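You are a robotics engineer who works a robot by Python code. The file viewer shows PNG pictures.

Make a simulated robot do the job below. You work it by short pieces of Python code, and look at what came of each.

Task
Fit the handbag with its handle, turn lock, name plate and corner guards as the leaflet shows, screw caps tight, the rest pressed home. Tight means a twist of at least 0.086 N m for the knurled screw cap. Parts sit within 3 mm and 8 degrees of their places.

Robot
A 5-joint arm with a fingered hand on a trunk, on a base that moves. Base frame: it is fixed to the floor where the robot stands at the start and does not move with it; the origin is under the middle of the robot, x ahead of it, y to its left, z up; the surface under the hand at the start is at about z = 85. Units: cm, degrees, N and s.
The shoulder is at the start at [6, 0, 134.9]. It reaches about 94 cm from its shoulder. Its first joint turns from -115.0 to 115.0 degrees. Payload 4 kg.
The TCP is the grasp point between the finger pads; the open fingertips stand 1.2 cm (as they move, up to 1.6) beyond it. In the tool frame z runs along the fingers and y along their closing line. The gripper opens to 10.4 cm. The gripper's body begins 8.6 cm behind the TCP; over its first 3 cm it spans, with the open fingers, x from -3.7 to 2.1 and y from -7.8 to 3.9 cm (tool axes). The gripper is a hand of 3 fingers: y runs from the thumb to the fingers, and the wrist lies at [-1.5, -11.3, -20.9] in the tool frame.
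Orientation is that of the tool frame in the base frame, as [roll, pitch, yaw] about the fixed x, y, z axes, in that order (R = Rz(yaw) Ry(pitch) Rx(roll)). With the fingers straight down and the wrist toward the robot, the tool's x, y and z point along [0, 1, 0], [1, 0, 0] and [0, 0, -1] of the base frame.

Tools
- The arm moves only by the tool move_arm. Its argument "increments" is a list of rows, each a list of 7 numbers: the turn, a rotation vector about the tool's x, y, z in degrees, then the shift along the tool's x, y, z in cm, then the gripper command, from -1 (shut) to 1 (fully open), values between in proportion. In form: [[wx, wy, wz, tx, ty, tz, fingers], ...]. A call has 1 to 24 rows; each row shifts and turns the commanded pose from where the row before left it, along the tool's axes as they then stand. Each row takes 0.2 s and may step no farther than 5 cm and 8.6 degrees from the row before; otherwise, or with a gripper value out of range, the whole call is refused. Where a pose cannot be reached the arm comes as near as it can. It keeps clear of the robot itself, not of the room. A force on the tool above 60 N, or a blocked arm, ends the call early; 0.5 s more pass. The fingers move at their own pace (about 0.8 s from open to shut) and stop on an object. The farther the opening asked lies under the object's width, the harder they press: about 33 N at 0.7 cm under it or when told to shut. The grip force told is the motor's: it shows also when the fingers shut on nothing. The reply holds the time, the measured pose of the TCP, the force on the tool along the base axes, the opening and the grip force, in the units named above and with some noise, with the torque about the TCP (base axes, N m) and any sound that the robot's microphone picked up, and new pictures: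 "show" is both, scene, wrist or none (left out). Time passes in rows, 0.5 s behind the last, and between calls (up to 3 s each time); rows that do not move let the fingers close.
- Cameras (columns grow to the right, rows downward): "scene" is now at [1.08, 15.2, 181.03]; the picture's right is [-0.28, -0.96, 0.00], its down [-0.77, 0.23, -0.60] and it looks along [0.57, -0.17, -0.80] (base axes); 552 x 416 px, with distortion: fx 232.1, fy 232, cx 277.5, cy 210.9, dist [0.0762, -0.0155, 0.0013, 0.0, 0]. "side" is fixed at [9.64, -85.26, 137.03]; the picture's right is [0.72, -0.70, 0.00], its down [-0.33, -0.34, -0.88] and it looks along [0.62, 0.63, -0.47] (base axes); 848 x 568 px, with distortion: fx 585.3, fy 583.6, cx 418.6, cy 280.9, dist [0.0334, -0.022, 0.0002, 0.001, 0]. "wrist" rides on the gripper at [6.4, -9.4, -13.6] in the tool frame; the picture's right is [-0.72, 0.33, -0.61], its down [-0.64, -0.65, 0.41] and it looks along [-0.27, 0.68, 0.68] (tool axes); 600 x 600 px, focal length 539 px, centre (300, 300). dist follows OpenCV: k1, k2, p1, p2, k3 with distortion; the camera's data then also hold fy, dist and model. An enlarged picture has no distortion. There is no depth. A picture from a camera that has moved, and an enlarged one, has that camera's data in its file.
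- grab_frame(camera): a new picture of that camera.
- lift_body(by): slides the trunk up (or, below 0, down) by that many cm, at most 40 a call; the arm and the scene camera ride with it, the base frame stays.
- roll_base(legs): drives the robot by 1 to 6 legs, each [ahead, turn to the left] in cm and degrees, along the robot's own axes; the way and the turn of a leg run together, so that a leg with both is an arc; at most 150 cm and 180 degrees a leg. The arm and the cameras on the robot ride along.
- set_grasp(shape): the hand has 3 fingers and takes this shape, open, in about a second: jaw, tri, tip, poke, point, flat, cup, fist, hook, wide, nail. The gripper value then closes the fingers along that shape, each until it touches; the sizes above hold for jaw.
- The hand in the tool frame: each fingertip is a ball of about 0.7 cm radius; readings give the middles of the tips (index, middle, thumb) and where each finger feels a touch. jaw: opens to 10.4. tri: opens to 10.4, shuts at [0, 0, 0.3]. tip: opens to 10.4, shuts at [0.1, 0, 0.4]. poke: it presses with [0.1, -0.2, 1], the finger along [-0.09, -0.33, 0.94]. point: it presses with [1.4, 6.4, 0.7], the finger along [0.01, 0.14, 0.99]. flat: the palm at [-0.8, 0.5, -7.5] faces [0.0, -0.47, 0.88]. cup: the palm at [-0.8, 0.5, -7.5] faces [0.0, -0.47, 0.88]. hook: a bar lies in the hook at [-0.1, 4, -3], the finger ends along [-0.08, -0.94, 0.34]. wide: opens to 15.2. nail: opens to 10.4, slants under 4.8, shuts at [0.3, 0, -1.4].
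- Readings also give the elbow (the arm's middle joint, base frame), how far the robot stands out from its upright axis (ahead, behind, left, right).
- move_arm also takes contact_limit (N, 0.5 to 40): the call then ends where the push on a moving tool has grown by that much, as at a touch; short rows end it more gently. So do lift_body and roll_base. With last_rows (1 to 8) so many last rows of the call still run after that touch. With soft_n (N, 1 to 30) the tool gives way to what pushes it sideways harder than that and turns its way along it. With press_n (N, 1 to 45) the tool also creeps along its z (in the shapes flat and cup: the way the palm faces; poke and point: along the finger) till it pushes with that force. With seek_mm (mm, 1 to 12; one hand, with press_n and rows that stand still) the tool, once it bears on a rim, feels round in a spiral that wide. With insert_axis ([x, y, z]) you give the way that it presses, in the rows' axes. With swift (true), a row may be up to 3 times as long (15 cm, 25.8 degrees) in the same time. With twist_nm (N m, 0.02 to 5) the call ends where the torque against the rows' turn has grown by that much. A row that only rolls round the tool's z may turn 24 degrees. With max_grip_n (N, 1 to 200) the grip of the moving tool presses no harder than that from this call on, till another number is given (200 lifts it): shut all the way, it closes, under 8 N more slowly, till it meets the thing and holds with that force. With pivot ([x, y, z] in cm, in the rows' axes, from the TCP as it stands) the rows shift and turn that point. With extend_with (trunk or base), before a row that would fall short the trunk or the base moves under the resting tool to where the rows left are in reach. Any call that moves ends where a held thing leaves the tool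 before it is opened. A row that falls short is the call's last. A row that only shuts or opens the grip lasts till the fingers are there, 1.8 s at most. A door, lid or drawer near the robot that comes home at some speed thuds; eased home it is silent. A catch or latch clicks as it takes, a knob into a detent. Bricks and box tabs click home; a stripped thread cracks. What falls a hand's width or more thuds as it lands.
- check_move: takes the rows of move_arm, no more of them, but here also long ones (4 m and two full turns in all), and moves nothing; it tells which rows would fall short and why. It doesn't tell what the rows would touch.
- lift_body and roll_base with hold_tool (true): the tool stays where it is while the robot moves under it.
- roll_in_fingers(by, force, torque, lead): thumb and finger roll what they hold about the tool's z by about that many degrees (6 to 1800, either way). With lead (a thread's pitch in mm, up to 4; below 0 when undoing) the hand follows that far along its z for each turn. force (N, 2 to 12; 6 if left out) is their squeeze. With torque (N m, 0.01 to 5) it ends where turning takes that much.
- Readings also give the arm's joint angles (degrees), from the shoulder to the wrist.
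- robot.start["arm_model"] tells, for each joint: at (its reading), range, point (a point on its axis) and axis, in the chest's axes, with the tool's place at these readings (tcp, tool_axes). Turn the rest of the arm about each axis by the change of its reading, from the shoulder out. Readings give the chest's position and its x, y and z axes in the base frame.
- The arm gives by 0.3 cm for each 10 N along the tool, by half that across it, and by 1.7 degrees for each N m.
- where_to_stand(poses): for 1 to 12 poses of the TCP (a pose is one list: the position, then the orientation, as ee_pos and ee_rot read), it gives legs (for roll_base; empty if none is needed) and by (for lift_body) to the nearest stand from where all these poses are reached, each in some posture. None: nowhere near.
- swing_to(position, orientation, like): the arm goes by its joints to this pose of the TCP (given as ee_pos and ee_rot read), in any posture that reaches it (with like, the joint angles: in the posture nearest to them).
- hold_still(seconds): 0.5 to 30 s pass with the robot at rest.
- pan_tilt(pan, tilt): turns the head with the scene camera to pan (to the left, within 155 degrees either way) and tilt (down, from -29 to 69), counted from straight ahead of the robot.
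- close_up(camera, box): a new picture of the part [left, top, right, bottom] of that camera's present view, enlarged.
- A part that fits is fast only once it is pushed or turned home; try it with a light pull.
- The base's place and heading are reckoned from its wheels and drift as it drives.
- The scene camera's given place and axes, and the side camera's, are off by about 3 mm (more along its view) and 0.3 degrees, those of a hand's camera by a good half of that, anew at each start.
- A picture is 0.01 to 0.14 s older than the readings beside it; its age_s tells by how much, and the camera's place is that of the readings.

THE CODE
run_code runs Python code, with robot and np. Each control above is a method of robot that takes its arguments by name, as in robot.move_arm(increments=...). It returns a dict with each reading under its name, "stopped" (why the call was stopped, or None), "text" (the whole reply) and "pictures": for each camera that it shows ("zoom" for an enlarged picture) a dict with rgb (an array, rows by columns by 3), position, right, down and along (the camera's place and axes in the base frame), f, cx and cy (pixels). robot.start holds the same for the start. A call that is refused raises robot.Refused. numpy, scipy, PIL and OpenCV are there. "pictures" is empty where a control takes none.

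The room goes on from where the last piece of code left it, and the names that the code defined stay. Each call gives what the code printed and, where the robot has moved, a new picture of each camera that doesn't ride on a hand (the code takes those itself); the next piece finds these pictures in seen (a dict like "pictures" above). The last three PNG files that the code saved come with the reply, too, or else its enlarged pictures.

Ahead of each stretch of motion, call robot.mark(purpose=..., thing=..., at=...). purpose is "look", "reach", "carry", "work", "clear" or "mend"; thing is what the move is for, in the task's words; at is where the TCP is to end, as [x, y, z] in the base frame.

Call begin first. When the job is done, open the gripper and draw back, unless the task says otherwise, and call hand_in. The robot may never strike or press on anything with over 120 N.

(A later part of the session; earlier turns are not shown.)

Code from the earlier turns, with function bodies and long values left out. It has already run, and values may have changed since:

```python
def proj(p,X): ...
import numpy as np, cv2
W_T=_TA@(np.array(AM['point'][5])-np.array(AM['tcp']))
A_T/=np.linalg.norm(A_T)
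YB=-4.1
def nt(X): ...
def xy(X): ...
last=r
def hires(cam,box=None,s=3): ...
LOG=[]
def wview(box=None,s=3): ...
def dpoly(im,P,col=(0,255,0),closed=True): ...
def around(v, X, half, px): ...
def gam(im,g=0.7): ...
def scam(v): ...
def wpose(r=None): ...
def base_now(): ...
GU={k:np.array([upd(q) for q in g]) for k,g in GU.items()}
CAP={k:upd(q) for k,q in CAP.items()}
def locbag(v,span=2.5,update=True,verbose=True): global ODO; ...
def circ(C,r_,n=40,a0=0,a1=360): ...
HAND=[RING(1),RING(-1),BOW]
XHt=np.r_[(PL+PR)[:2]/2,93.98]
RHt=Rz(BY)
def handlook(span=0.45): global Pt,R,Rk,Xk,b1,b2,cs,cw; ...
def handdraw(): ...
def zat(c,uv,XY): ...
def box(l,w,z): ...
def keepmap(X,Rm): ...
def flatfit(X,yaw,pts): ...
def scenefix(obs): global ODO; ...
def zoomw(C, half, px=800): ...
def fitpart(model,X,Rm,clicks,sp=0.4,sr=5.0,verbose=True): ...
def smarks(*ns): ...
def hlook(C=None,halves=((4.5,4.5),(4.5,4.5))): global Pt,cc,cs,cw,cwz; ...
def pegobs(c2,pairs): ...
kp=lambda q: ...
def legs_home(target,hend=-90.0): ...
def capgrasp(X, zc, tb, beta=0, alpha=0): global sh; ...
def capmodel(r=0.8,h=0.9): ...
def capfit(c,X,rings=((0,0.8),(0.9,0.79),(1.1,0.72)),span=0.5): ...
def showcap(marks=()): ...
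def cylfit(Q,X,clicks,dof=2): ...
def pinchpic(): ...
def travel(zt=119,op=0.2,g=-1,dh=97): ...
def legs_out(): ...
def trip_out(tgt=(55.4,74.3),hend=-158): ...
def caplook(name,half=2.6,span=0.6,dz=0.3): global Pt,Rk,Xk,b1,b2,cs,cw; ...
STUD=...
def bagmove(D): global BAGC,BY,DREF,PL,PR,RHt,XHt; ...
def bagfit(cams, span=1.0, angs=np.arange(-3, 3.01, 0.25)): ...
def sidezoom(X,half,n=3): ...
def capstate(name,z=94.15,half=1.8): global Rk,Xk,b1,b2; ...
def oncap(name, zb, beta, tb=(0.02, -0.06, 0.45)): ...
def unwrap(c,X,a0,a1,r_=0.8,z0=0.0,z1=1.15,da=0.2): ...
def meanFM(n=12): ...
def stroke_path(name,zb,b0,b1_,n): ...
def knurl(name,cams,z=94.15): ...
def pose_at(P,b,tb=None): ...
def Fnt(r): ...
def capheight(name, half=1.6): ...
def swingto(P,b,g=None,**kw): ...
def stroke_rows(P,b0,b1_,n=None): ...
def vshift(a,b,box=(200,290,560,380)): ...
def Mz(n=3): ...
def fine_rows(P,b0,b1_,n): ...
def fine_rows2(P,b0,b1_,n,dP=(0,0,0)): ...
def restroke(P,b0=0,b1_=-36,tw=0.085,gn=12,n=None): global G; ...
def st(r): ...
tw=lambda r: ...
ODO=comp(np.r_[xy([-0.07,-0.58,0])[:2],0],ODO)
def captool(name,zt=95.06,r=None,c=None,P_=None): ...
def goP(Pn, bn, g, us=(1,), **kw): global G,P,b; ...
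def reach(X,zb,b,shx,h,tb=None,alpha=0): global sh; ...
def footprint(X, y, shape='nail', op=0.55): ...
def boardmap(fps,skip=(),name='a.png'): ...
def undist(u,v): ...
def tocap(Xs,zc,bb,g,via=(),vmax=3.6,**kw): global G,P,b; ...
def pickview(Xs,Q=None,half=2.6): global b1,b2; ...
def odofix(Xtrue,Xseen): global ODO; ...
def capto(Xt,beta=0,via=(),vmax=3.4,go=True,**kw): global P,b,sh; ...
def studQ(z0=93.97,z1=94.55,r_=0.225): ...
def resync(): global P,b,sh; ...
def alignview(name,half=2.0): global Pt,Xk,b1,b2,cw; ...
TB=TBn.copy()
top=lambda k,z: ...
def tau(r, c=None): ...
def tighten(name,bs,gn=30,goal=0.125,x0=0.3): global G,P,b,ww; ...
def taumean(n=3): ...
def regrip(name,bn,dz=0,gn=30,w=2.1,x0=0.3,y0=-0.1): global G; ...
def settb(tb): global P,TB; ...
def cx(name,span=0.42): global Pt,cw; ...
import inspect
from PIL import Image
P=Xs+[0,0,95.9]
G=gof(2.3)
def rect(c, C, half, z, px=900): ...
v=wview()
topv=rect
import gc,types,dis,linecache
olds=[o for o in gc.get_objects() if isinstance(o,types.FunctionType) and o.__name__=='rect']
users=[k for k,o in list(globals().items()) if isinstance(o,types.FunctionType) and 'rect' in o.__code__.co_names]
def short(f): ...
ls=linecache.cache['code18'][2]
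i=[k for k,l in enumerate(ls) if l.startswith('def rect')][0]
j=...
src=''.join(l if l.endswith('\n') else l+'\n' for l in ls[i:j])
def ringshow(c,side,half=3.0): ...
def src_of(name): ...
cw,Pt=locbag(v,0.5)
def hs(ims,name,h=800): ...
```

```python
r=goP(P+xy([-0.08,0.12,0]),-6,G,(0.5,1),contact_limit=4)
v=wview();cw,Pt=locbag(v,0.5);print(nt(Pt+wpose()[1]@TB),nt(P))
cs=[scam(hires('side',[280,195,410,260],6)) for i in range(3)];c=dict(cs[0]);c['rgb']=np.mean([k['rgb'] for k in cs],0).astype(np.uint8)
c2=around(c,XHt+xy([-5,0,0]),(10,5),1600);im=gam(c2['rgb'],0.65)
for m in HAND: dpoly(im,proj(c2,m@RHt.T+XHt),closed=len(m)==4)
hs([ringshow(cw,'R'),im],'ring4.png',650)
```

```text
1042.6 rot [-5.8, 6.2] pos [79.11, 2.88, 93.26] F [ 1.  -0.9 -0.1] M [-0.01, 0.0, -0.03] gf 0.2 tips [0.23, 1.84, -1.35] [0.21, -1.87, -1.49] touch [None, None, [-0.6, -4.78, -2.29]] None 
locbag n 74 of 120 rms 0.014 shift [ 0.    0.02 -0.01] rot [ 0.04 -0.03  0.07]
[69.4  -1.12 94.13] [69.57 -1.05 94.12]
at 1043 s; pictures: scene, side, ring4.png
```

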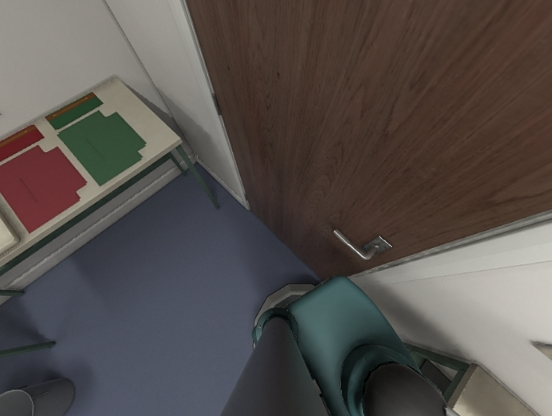

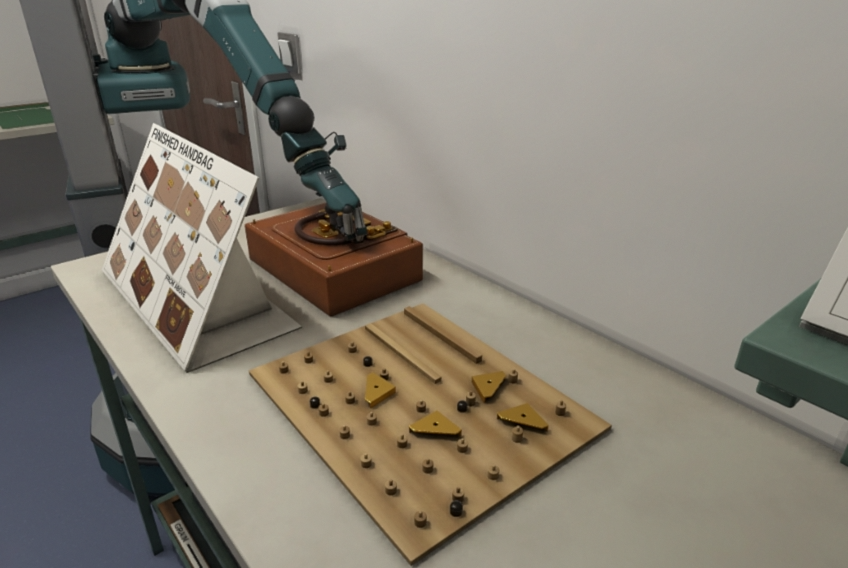

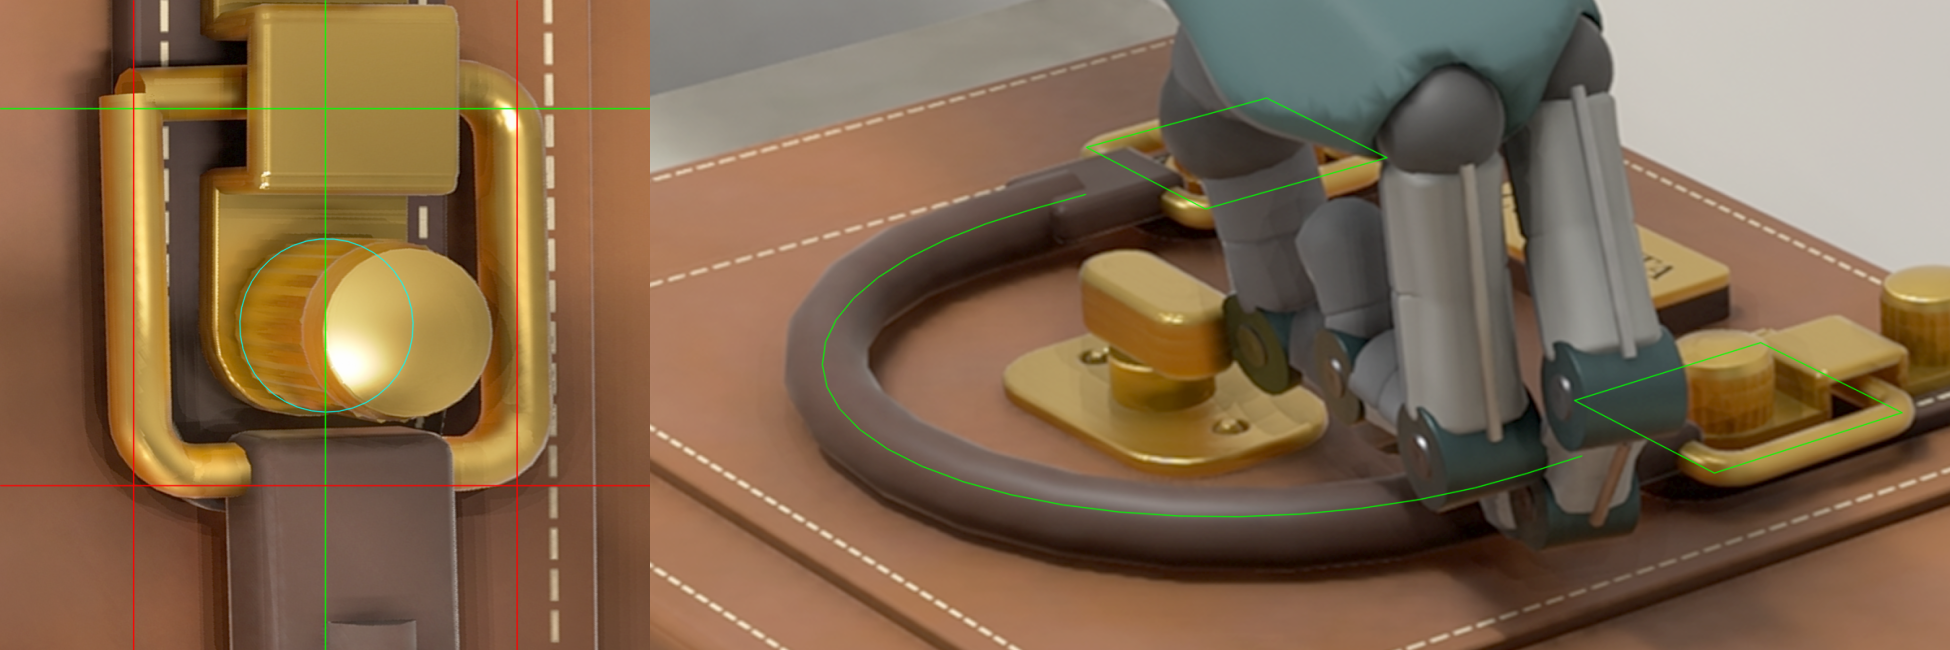

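```python
for f in ['plan','run','here','travel','drive','ride','sim_legs','legs_home','legs_to','leg_for','base_now','clear','leaf_dist','ikr','_ik','Rfeas','throll','lean_at','Rgr','reach','solve_pick','solve_place','wsh','wpose','did','rows_of']:
    print(src_of(f))
```

```text
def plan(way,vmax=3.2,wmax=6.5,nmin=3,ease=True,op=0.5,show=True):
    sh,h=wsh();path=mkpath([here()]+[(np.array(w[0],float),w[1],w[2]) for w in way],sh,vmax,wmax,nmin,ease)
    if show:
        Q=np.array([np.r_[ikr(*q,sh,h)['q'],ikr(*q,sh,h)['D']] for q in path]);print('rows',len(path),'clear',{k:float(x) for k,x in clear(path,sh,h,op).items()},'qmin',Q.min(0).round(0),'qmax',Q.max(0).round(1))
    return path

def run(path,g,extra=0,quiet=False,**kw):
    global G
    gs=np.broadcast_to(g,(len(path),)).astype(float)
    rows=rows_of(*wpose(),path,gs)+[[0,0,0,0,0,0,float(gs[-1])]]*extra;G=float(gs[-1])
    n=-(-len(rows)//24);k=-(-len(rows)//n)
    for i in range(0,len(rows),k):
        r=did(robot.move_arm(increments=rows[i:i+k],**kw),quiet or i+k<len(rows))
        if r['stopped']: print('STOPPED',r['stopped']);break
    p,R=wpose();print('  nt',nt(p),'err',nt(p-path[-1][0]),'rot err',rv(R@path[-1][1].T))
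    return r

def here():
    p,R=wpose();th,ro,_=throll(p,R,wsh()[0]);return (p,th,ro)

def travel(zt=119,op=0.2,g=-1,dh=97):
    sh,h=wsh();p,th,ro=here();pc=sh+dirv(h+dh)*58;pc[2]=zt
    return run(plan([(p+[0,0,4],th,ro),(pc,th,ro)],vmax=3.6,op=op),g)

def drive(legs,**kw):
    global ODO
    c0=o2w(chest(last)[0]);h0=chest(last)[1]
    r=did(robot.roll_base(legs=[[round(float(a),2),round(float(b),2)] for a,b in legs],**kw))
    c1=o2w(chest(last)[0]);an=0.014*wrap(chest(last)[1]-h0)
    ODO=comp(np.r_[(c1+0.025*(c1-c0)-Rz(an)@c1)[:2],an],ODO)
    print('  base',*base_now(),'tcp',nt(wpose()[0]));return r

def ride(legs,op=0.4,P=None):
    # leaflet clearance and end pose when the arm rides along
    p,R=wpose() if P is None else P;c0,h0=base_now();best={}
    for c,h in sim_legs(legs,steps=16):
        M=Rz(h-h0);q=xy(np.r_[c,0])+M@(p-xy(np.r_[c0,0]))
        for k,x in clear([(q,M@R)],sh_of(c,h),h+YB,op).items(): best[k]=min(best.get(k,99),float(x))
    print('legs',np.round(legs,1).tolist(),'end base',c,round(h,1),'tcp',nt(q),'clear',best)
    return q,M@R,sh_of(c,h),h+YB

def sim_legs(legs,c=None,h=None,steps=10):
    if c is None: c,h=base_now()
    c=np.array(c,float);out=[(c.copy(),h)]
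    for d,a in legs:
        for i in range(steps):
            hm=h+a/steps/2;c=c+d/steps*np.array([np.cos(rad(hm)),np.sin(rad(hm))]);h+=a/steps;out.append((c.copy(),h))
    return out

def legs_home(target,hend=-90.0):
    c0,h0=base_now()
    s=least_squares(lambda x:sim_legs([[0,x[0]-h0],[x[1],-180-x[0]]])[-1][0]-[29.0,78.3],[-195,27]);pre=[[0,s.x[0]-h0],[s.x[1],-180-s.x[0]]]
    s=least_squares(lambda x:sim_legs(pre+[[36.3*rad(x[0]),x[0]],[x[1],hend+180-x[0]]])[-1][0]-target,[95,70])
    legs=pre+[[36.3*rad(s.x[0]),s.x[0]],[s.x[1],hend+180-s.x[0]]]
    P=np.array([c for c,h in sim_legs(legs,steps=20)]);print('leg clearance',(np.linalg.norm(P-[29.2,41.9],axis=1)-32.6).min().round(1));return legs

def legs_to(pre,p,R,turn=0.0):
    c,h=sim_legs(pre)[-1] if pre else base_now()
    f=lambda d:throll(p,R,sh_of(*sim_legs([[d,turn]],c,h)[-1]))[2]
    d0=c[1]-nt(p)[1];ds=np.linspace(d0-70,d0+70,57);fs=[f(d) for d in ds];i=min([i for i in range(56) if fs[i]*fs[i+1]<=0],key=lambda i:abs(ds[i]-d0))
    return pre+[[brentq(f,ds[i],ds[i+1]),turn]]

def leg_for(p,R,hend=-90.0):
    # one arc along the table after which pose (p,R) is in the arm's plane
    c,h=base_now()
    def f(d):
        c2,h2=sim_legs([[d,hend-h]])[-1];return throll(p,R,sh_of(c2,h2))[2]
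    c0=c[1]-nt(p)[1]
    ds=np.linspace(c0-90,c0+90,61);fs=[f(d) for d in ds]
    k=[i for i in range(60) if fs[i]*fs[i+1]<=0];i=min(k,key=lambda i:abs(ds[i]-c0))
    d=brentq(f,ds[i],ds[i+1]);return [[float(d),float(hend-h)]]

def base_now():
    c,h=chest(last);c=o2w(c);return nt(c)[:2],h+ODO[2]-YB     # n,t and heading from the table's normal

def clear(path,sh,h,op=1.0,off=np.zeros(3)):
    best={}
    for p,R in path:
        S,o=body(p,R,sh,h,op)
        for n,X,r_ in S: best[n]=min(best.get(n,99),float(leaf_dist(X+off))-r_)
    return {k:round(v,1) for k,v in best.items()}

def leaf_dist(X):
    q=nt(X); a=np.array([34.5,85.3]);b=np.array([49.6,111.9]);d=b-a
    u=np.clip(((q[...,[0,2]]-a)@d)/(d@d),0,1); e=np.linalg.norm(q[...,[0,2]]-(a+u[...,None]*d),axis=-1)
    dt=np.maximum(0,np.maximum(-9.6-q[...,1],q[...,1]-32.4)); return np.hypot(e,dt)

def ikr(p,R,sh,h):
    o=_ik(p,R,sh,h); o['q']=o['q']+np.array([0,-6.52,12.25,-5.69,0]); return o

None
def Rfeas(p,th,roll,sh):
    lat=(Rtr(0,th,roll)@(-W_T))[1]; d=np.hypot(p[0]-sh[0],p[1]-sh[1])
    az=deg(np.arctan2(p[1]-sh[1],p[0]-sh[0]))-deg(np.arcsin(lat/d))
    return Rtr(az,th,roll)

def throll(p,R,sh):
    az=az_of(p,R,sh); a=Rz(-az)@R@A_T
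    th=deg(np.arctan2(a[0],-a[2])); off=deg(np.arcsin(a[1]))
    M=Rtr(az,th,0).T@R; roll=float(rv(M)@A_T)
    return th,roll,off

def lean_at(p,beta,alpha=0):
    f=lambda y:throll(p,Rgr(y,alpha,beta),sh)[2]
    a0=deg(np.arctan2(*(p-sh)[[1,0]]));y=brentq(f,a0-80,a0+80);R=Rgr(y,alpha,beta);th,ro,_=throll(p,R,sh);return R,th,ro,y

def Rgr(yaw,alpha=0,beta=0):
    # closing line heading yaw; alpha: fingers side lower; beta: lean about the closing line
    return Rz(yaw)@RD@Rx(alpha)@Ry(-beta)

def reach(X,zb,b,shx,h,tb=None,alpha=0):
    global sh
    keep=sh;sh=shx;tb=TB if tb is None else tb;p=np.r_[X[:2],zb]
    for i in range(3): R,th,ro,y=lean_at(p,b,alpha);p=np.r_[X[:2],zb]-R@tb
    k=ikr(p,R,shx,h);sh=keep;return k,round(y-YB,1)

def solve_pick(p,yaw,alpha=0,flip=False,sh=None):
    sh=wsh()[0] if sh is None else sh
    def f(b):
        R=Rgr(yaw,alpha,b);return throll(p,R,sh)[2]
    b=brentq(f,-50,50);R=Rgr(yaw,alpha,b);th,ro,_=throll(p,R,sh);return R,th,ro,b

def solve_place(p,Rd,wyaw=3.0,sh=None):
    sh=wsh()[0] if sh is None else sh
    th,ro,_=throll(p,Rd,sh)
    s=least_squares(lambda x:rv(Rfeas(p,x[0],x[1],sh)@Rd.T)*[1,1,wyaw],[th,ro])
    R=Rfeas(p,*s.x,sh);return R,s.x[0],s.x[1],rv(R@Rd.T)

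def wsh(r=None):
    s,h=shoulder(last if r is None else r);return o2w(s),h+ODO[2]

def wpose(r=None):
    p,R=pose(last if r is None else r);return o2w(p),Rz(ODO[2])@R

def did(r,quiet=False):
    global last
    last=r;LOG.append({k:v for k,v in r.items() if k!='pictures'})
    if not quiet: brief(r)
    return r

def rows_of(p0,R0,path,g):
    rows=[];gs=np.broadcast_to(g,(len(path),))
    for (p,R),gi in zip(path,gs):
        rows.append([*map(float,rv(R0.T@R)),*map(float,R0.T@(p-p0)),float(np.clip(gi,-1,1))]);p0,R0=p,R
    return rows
at 1043 s; pictures: none, as the robot has not moved
```

```python
for f in ['footprint','boardmap','pickview','alignview','setheld','heldlook','odofix','locboard','scenefix','sceneat','pegobs','clickfit','flatfit','cylfit','silfit','carry','carry_plan','goheld','around','wcam','o2w','w2o']:
    print(src_of(f))
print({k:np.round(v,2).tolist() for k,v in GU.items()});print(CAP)
```

```text
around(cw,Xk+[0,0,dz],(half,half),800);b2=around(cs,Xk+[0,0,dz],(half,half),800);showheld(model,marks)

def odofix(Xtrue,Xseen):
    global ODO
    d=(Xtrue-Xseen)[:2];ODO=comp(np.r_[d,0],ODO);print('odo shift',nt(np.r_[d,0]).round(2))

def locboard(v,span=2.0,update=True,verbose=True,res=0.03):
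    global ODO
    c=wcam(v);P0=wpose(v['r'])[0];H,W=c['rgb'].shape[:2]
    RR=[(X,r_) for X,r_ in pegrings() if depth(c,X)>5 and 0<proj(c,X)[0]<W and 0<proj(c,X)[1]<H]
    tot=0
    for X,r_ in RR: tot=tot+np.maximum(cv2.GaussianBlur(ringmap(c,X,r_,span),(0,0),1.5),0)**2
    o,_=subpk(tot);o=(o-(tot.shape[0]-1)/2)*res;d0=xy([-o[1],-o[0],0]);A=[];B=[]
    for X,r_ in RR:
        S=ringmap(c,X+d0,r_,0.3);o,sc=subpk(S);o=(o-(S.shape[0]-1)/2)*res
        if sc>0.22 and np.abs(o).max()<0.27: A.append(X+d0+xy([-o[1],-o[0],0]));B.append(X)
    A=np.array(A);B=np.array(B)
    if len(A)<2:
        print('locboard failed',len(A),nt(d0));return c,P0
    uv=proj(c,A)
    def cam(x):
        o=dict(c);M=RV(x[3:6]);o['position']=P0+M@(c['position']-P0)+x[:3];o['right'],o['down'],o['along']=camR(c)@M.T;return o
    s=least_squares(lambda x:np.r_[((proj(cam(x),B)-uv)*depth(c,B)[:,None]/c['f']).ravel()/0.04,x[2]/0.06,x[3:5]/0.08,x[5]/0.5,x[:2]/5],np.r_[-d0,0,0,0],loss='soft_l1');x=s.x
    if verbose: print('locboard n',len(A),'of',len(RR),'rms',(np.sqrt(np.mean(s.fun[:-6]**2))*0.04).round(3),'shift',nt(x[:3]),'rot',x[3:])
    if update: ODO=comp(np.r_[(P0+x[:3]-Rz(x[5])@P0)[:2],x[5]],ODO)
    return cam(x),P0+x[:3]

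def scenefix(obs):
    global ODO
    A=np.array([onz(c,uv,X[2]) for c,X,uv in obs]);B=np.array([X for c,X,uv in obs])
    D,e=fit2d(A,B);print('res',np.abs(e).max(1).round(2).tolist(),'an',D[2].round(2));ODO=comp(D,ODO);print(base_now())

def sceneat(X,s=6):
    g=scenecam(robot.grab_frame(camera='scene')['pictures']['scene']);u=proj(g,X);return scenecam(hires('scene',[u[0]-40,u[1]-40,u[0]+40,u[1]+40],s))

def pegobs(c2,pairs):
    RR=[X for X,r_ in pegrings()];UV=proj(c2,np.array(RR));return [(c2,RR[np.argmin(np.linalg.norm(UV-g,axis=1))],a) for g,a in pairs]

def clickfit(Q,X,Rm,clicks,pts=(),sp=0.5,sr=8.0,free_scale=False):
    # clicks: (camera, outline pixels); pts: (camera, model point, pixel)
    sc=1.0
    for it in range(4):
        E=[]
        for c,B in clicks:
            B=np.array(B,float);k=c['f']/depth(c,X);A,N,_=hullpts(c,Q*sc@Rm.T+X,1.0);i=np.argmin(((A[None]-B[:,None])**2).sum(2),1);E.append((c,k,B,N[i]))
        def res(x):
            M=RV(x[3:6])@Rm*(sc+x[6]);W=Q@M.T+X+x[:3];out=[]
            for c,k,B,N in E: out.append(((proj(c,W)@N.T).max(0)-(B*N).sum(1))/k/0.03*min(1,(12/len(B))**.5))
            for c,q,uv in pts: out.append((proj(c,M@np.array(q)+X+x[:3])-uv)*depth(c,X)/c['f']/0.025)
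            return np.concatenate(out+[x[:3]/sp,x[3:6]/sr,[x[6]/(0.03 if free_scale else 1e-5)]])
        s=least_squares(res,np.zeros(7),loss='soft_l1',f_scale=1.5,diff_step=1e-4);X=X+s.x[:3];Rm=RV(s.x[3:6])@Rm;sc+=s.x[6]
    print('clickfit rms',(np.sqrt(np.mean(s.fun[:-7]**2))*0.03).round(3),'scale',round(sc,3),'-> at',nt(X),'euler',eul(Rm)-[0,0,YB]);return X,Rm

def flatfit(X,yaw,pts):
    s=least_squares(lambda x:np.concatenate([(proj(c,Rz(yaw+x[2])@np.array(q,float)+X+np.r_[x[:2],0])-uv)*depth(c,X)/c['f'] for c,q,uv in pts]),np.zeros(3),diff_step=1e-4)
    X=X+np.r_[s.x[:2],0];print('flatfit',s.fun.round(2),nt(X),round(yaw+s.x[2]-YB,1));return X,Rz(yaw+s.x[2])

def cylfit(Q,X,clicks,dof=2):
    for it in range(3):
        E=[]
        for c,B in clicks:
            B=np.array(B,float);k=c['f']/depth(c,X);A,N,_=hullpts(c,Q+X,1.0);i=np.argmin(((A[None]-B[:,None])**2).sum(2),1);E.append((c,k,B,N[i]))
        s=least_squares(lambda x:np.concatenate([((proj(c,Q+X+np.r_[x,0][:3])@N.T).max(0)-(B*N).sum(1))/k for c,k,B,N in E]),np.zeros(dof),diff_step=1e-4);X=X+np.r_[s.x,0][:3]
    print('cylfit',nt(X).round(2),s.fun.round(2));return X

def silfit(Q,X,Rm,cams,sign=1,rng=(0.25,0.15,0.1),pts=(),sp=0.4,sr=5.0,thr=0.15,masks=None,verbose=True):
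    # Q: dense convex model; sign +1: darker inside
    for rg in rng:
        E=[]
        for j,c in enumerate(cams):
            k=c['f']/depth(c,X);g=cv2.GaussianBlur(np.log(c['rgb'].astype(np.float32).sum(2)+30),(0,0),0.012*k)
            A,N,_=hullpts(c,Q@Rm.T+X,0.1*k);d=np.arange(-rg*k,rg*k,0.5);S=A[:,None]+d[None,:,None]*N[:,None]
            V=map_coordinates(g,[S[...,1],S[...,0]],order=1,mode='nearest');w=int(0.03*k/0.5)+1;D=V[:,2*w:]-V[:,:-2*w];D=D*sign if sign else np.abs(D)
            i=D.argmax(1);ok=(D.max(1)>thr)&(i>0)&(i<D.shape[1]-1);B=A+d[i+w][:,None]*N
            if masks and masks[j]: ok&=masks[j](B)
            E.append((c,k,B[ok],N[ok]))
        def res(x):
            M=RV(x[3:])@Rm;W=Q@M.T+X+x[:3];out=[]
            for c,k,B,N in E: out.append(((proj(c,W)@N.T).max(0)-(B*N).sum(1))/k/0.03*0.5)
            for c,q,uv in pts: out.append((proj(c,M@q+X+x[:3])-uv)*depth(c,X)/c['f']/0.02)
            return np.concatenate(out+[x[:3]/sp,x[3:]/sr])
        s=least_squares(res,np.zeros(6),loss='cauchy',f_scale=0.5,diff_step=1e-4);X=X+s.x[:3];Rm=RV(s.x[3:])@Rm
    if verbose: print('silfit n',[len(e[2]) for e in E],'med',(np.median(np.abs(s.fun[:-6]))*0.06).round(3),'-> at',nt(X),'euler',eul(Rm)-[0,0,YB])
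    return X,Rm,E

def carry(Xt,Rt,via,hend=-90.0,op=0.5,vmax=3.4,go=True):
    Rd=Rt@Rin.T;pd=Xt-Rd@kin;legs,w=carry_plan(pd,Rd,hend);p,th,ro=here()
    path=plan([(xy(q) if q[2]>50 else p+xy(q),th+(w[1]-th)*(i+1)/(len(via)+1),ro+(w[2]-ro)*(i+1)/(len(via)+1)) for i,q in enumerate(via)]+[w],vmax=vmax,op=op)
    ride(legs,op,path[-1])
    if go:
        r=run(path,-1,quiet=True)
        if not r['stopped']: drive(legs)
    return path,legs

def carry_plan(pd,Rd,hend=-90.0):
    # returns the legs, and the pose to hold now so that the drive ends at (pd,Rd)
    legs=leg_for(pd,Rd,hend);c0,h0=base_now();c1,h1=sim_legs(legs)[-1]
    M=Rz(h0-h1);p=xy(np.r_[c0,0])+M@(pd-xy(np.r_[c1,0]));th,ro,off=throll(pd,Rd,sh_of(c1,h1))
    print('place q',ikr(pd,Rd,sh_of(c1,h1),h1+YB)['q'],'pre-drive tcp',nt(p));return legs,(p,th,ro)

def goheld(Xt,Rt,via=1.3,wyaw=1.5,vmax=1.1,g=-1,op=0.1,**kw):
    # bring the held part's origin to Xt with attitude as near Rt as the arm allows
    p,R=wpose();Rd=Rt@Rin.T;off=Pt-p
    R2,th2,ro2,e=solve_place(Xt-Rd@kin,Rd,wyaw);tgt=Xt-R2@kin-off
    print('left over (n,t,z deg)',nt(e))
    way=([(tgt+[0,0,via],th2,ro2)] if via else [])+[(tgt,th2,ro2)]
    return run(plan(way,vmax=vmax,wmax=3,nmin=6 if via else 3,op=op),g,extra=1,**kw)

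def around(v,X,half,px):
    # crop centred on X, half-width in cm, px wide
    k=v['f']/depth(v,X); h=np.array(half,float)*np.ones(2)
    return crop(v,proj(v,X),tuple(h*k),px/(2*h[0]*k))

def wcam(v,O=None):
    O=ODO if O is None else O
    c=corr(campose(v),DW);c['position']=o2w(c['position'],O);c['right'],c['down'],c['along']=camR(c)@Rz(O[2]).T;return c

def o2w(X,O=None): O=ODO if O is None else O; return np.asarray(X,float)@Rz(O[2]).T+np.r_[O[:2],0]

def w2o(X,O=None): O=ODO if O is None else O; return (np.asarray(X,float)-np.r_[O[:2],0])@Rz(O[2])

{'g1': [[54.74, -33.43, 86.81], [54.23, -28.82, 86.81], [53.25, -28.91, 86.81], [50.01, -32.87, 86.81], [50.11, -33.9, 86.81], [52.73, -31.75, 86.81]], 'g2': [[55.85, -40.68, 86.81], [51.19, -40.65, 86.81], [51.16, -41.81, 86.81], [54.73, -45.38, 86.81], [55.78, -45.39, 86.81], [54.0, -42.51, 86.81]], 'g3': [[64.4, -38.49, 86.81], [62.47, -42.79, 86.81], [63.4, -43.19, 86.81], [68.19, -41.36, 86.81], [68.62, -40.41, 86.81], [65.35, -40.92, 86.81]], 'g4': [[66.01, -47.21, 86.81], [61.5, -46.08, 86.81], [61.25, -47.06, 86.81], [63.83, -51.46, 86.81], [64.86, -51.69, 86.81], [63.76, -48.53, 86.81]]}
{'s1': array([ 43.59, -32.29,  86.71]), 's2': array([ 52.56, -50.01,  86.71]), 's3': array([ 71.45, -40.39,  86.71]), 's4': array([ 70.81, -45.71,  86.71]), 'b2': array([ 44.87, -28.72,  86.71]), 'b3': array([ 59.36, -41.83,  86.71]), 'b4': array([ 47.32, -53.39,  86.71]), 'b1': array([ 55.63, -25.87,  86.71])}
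at 1043 s; pictures: none, as the robot has not moved
```

```python
for f in ['footprint','boardmap','pickview','alignview','setheld','heldlook','showheld','body','fingerclear']:
    print(src_of(f))
def avg(box,n=3,s=6):
    cs=[scam(hires('side',box,s)) for i in range(n)];c=dict(cs[0]);c['rgb']=np.mean([k['rgb'] for k in cs],0).astype(np.uint8);return c
cg=avg([350,340,570,460])
Image.fromarray(gam(cg['rgb'],0.7)).resize((1760,960)).save('g1.png')
im=gam(around(cw,xy([64.5,-44,86.3]),(7,7),900)['rgb'],0.7);Image.fromarray(im).save('g2.png')
```

```text
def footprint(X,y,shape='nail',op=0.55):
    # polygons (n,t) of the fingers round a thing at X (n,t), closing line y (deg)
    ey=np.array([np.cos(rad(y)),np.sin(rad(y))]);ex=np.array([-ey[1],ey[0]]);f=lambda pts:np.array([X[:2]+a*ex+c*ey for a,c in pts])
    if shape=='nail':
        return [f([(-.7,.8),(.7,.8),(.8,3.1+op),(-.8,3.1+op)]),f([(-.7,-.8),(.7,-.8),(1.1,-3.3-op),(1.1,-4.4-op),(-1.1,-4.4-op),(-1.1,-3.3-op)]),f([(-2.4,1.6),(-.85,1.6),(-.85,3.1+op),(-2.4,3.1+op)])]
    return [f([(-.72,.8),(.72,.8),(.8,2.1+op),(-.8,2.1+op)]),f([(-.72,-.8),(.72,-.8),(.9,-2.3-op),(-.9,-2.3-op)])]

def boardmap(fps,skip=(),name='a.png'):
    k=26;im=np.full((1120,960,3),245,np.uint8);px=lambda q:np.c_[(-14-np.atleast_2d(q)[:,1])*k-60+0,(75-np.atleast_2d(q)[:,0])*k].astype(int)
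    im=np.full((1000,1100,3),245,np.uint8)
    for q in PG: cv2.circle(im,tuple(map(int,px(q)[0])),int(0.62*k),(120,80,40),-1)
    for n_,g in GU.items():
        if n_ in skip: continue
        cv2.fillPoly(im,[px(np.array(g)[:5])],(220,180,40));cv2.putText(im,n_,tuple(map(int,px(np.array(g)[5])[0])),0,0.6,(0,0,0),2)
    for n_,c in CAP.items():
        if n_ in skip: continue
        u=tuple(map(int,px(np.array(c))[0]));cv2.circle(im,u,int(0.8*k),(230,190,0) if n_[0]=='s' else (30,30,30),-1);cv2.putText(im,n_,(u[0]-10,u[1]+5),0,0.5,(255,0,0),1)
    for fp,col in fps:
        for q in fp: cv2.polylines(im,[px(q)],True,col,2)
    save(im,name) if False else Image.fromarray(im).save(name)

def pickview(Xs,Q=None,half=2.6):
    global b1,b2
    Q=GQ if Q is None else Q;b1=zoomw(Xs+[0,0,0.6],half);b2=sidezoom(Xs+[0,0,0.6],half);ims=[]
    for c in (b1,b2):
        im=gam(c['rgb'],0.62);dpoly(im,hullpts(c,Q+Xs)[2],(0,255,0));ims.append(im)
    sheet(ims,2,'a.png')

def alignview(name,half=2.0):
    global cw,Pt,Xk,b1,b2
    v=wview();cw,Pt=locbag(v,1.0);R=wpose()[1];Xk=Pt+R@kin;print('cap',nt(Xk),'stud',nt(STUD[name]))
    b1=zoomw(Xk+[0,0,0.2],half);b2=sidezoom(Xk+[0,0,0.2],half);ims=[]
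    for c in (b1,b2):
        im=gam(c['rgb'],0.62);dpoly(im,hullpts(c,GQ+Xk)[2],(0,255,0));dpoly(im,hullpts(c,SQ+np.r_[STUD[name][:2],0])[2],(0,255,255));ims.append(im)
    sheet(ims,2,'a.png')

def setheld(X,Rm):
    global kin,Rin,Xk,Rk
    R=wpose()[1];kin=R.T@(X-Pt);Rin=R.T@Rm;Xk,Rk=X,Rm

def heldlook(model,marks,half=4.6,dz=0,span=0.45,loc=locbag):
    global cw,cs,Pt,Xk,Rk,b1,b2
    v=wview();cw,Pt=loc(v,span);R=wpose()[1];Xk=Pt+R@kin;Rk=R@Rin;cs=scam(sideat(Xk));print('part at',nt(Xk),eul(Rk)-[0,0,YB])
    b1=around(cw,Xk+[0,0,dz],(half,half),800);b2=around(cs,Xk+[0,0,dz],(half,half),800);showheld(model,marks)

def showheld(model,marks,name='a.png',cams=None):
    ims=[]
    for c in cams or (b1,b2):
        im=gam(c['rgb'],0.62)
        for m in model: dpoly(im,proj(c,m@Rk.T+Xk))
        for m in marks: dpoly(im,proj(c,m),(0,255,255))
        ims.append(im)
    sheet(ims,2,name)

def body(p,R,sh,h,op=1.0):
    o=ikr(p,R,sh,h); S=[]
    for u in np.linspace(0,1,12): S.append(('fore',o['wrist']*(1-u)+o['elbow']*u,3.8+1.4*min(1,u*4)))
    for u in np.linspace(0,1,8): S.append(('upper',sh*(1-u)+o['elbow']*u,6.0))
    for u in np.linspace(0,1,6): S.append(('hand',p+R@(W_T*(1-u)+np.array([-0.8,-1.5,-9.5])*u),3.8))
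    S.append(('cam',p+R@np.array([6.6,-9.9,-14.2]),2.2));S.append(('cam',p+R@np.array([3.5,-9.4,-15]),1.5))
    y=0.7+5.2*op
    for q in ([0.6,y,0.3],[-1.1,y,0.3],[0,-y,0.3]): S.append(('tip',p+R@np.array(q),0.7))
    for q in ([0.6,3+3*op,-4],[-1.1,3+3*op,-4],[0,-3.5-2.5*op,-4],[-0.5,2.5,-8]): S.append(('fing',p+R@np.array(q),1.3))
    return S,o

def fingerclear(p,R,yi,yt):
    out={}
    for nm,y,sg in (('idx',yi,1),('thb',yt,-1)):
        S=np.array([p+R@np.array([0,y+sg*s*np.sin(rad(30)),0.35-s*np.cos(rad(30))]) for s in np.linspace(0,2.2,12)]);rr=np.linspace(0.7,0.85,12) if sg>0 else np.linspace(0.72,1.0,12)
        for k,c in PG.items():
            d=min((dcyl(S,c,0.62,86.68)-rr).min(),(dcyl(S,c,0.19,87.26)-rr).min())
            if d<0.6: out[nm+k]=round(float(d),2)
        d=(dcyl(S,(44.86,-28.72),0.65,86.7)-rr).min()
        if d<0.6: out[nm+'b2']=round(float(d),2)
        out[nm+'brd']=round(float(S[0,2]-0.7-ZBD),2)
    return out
at 1043 s; pictures: g1.png, g2.png
```

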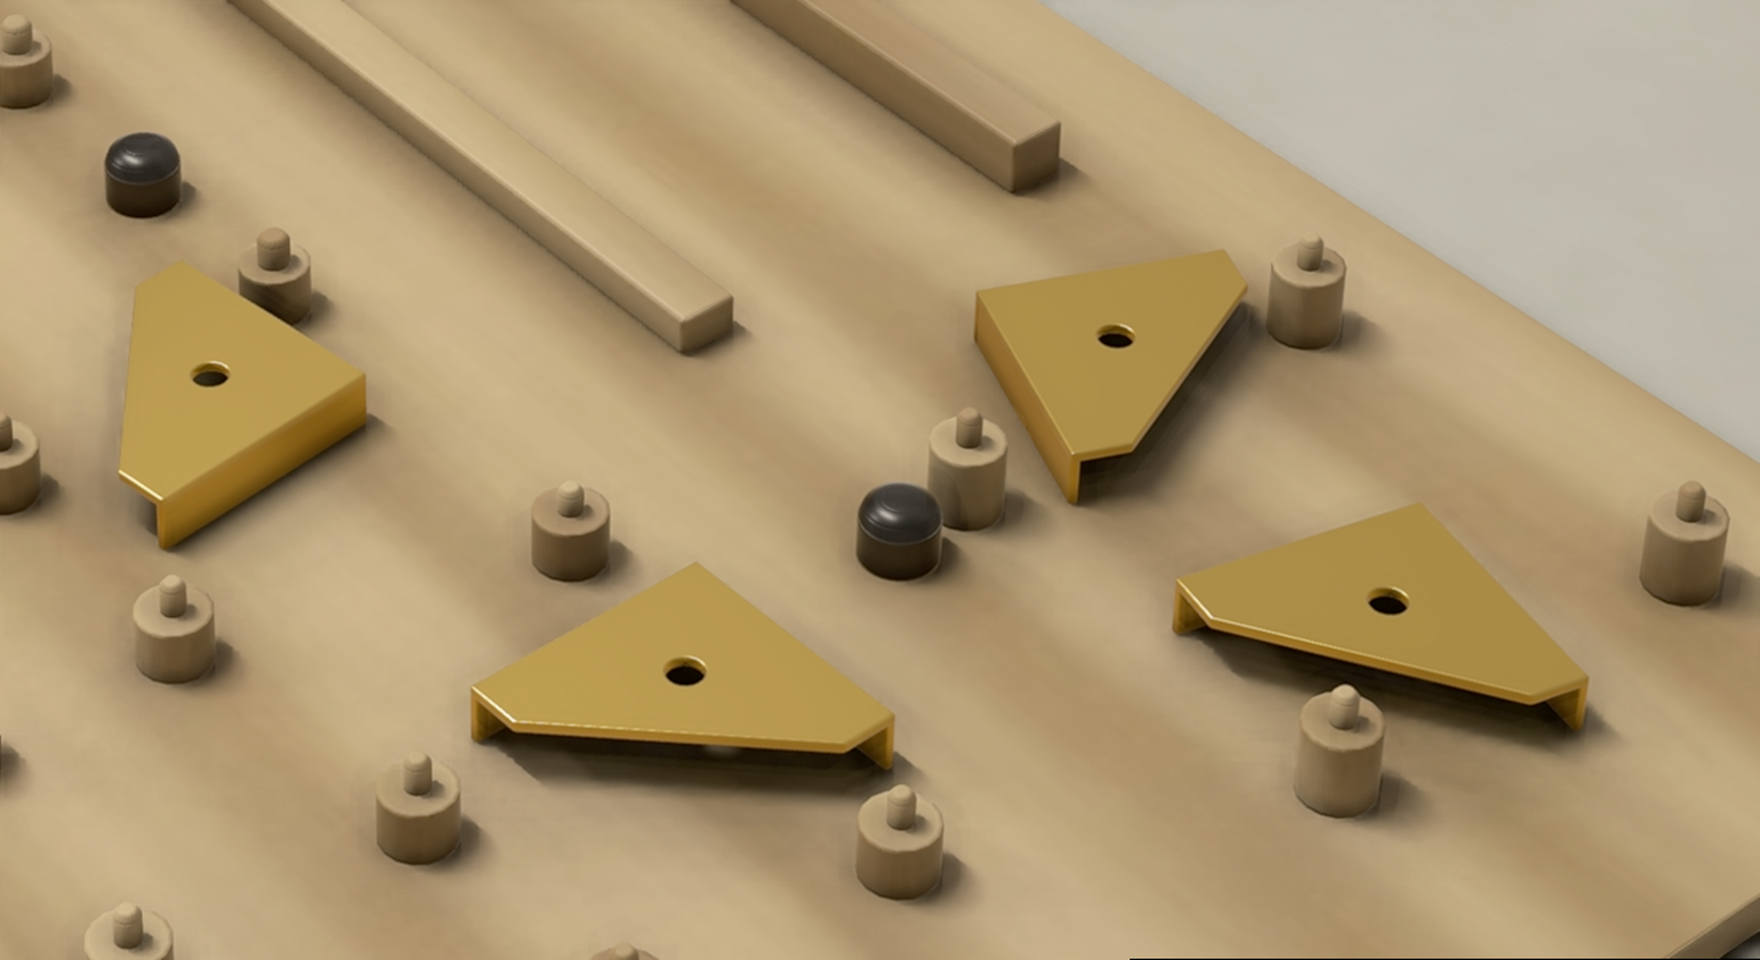

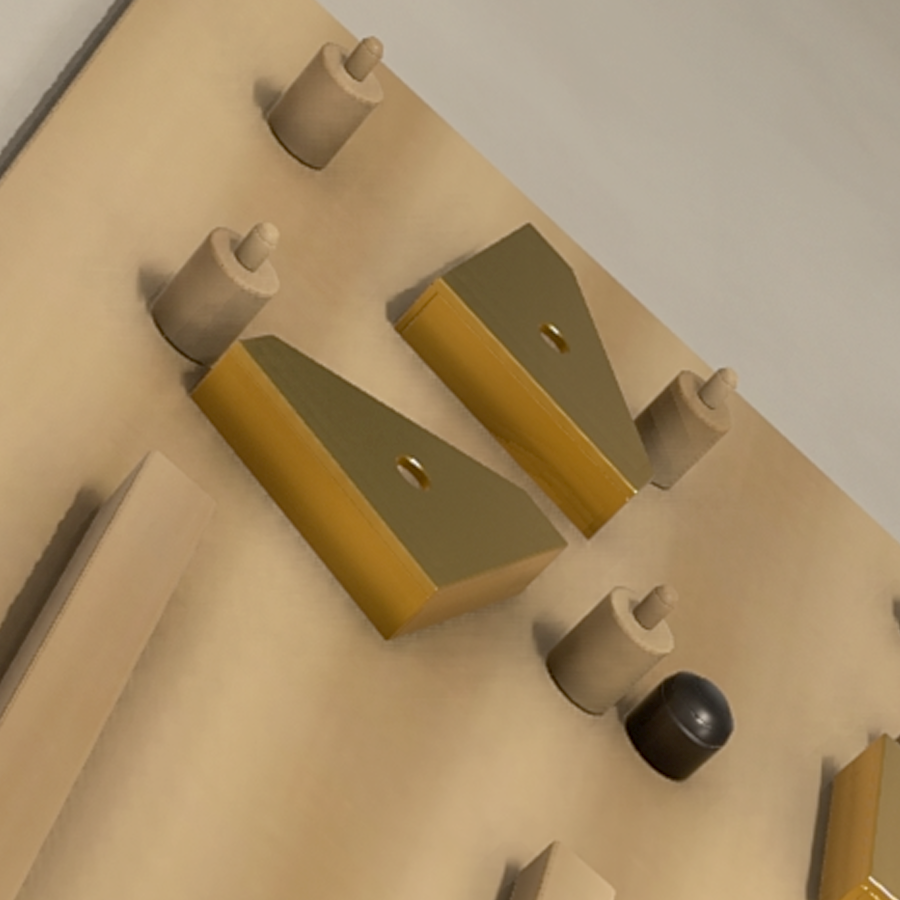

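```python
import pprint
pprint.pprint(robot.start['arm_model'],width=200)
for f in ['ik','Rtr','az_of','mkpath','shoulder','sh_of','swingto','fk']:
    print(src_of(f))
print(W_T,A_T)
Q=np.array([l['joint angles'] for l in LOG if 'joint angles' in l]);print(Q.min(0),Q.max(0))
```

```text
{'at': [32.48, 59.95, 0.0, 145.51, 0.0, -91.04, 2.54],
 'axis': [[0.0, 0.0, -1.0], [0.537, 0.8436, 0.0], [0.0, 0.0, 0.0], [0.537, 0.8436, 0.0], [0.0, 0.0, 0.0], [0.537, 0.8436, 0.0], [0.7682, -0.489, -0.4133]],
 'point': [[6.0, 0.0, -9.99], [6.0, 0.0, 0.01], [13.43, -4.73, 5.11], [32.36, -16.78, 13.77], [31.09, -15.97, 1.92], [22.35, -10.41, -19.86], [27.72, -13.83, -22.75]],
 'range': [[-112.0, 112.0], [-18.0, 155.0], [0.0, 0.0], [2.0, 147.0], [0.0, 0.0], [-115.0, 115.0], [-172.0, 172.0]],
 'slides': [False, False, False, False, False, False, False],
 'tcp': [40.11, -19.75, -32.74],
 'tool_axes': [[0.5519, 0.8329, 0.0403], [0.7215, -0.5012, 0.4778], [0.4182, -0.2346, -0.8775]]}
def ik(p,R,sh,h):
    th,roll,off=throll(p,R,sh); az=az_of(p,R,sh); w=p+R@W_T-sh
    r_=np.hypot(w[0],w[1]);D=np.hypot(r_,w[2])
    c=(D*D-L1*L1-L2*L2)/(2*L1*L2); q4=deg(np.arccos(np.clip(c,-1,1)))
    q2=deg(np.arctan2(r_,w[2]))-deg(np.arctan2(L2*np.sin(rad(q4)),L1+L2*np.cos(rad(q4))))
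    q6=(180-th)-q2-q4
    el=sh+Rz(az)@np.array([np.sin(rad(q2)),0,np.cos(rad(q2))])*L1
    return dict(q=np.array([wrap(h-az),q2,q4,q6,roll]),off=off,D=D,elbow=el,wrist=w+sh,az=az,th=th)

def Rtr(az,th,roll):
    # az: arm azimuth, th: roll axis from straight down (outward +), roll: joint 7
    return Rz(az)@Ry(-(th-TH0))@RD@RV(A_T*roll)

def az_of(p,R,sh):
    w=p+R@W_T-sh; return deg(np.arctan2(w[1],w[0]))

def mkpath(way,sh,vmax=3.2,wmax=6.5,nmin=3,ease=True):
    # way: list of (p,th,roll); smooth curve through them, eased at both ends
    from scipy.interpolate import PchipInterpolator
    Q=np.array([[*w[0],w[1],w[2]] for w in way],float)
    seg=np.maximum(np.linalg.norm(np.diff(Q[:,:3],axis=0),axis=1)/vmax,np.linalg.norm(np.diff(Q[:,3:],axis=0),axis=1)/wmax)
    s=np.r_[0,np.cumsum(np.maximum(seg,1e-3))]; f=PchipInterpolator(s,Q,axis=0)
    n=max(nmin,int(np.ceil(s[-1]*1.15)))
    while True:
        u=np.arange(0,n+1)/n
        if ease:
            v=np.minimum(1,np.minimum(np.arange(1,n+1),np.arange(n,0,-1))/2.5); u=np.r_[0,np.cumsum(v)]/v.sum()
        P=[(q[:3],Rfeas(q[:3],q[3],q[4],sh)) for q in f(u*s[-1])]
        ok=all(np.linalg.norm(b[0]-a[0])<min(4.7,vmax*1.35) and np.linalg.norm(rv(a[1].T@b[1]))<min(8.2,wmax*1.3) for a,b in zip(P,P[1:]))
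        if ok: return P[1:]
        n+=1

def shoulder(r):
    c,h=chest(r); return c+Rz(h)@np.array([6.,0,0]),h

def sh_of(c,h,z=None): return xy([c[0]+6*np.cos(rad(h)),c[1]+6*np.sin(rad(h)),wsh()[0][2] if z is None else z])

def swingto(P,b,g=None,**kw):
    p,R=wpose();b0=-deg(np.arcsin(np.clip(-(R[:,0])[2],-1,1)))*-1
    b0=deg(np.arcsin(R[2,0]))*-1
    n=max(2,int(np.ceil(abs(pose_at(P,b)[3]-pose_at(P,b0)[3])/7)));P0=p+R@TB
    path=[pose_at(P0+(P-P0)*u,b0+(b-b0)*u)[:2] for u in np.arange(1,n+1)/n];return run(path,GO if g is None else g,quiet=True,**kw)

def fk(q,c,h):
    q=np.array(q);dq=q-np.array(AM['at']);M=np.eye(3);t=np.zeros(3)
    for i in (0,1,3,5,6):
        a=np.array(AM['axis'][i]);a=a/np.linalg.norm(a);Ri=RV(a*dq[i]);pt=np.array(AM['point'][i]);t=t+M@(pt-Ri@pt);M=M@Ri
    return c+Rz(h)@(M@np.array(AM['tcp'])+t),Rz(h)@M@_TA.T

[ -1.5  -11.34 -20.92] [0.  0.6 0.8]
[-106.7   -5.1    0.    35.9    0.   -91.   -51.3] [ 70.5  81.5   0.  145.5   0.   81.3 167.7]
at 1043 s; pictures: none, as the robot has not moved
```

```python
prev=None
for l in LOG:
    if 'robot x, y, heading' not in l: continue
    x=np.array(l['robot x, y, heading'])
    if prev is None or np.abs(x-prev).max()>0.8 or (l['stopped'] and 'base' in l['stopped']):
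        print(l['time_s'],nt(np.r_[x[:2],0])[:2].round(1),round(x[2]-YB,1),'z',l['chest position'][2],l['stands out'],(l['stopped'] or '')[:230])
    prev=x
print(base_now(),ODO,last['trunk travel left (down, up)'])
print(src_of('comp'),src_of('chest'),src_of('locscene'),src_of('scenecam'))
```

```text
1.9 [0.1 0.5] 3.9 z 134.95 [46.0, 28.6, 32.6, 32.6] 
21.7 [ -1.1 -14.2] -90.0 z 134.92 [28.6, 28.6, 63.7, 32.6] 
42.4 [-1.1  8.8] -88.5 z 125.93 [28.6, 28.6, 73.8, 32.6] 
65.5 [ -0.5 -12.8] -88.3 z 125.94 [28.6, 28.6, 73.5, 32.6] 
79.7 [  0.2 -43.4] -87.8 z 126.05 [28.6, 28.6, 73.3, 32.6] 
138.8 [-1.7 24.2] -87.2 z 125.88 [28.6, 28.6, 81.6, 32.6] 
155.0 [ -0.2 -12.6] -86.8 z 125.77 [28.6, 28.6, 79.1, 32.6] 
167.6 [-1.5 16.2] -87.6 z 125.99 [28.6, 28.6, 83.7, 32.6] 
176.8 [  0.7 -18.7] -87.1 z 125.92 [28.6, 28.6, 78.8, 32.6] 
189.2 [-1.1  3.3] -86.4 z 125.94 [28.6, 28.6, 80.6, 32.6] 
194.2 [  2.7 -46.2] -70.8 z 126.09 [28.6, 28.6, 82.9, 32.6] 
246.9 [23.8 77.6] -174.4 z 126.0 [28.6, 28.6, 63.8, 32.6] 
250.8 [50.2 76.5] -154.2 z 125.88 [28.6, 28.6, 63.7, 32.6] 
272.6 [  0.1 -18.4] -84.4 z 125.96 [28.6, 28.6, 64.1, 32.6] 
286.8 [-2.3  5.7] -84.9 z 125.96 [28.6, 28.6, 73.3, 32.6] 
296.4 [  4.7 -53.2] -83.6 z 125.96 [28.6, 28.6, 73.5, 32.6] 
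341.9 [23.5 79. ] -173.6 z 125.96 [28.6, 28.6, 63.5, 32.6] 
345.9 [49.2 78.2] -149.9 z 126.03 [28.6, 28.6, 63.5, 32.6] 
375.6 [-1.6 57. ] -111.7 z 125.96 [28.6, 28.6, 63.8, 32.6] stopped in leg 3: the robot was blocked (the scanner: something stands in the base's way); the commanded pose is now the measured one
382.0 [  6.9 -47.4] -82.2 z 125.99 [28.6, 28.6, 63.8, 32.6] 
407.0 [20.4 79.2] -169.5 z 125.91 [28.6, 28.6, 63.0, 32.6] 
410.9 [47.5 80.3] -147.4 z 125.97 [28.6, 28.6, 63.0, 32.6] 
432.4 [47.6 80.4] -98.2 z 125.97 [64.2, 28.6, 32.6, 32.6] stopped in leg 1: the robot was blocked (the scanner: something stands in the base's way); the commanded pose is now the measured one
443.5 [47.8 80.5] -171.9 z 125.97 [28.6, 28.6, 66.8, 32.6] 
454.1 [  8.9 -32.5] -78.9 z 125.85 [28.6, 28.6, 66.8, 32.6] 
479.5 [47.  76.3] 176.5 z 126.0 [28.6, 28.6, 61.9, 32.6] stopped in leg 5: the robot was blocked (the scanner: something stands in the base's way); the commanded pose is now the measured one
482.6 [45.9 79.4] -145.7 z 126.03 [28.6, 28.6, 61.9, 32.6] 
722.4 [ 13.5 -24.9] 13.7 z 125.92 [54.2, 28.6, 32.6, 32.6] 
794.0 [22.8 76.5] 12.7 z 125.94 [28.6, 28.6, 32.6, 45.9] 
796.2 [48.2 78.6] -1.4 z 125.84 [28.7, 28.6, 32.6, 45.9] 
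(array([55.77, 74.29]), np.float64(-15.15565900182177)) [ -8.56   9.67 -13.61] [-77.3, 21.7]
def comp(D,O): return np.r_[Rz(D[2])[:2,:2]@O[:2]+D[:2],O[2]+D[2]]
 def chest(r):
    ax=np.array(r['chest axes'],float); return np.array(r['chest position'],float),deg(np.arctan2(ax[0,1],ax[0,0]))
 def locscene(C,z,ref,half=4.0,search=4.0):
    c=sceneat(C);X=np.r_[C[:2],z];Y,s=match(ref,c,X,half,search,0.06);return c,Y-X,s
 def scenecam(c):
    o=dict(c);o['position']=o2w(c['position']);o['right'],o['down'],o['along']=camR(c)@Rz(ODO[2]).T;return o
at 1043 s; pictures: none, as the robot has not moved
```

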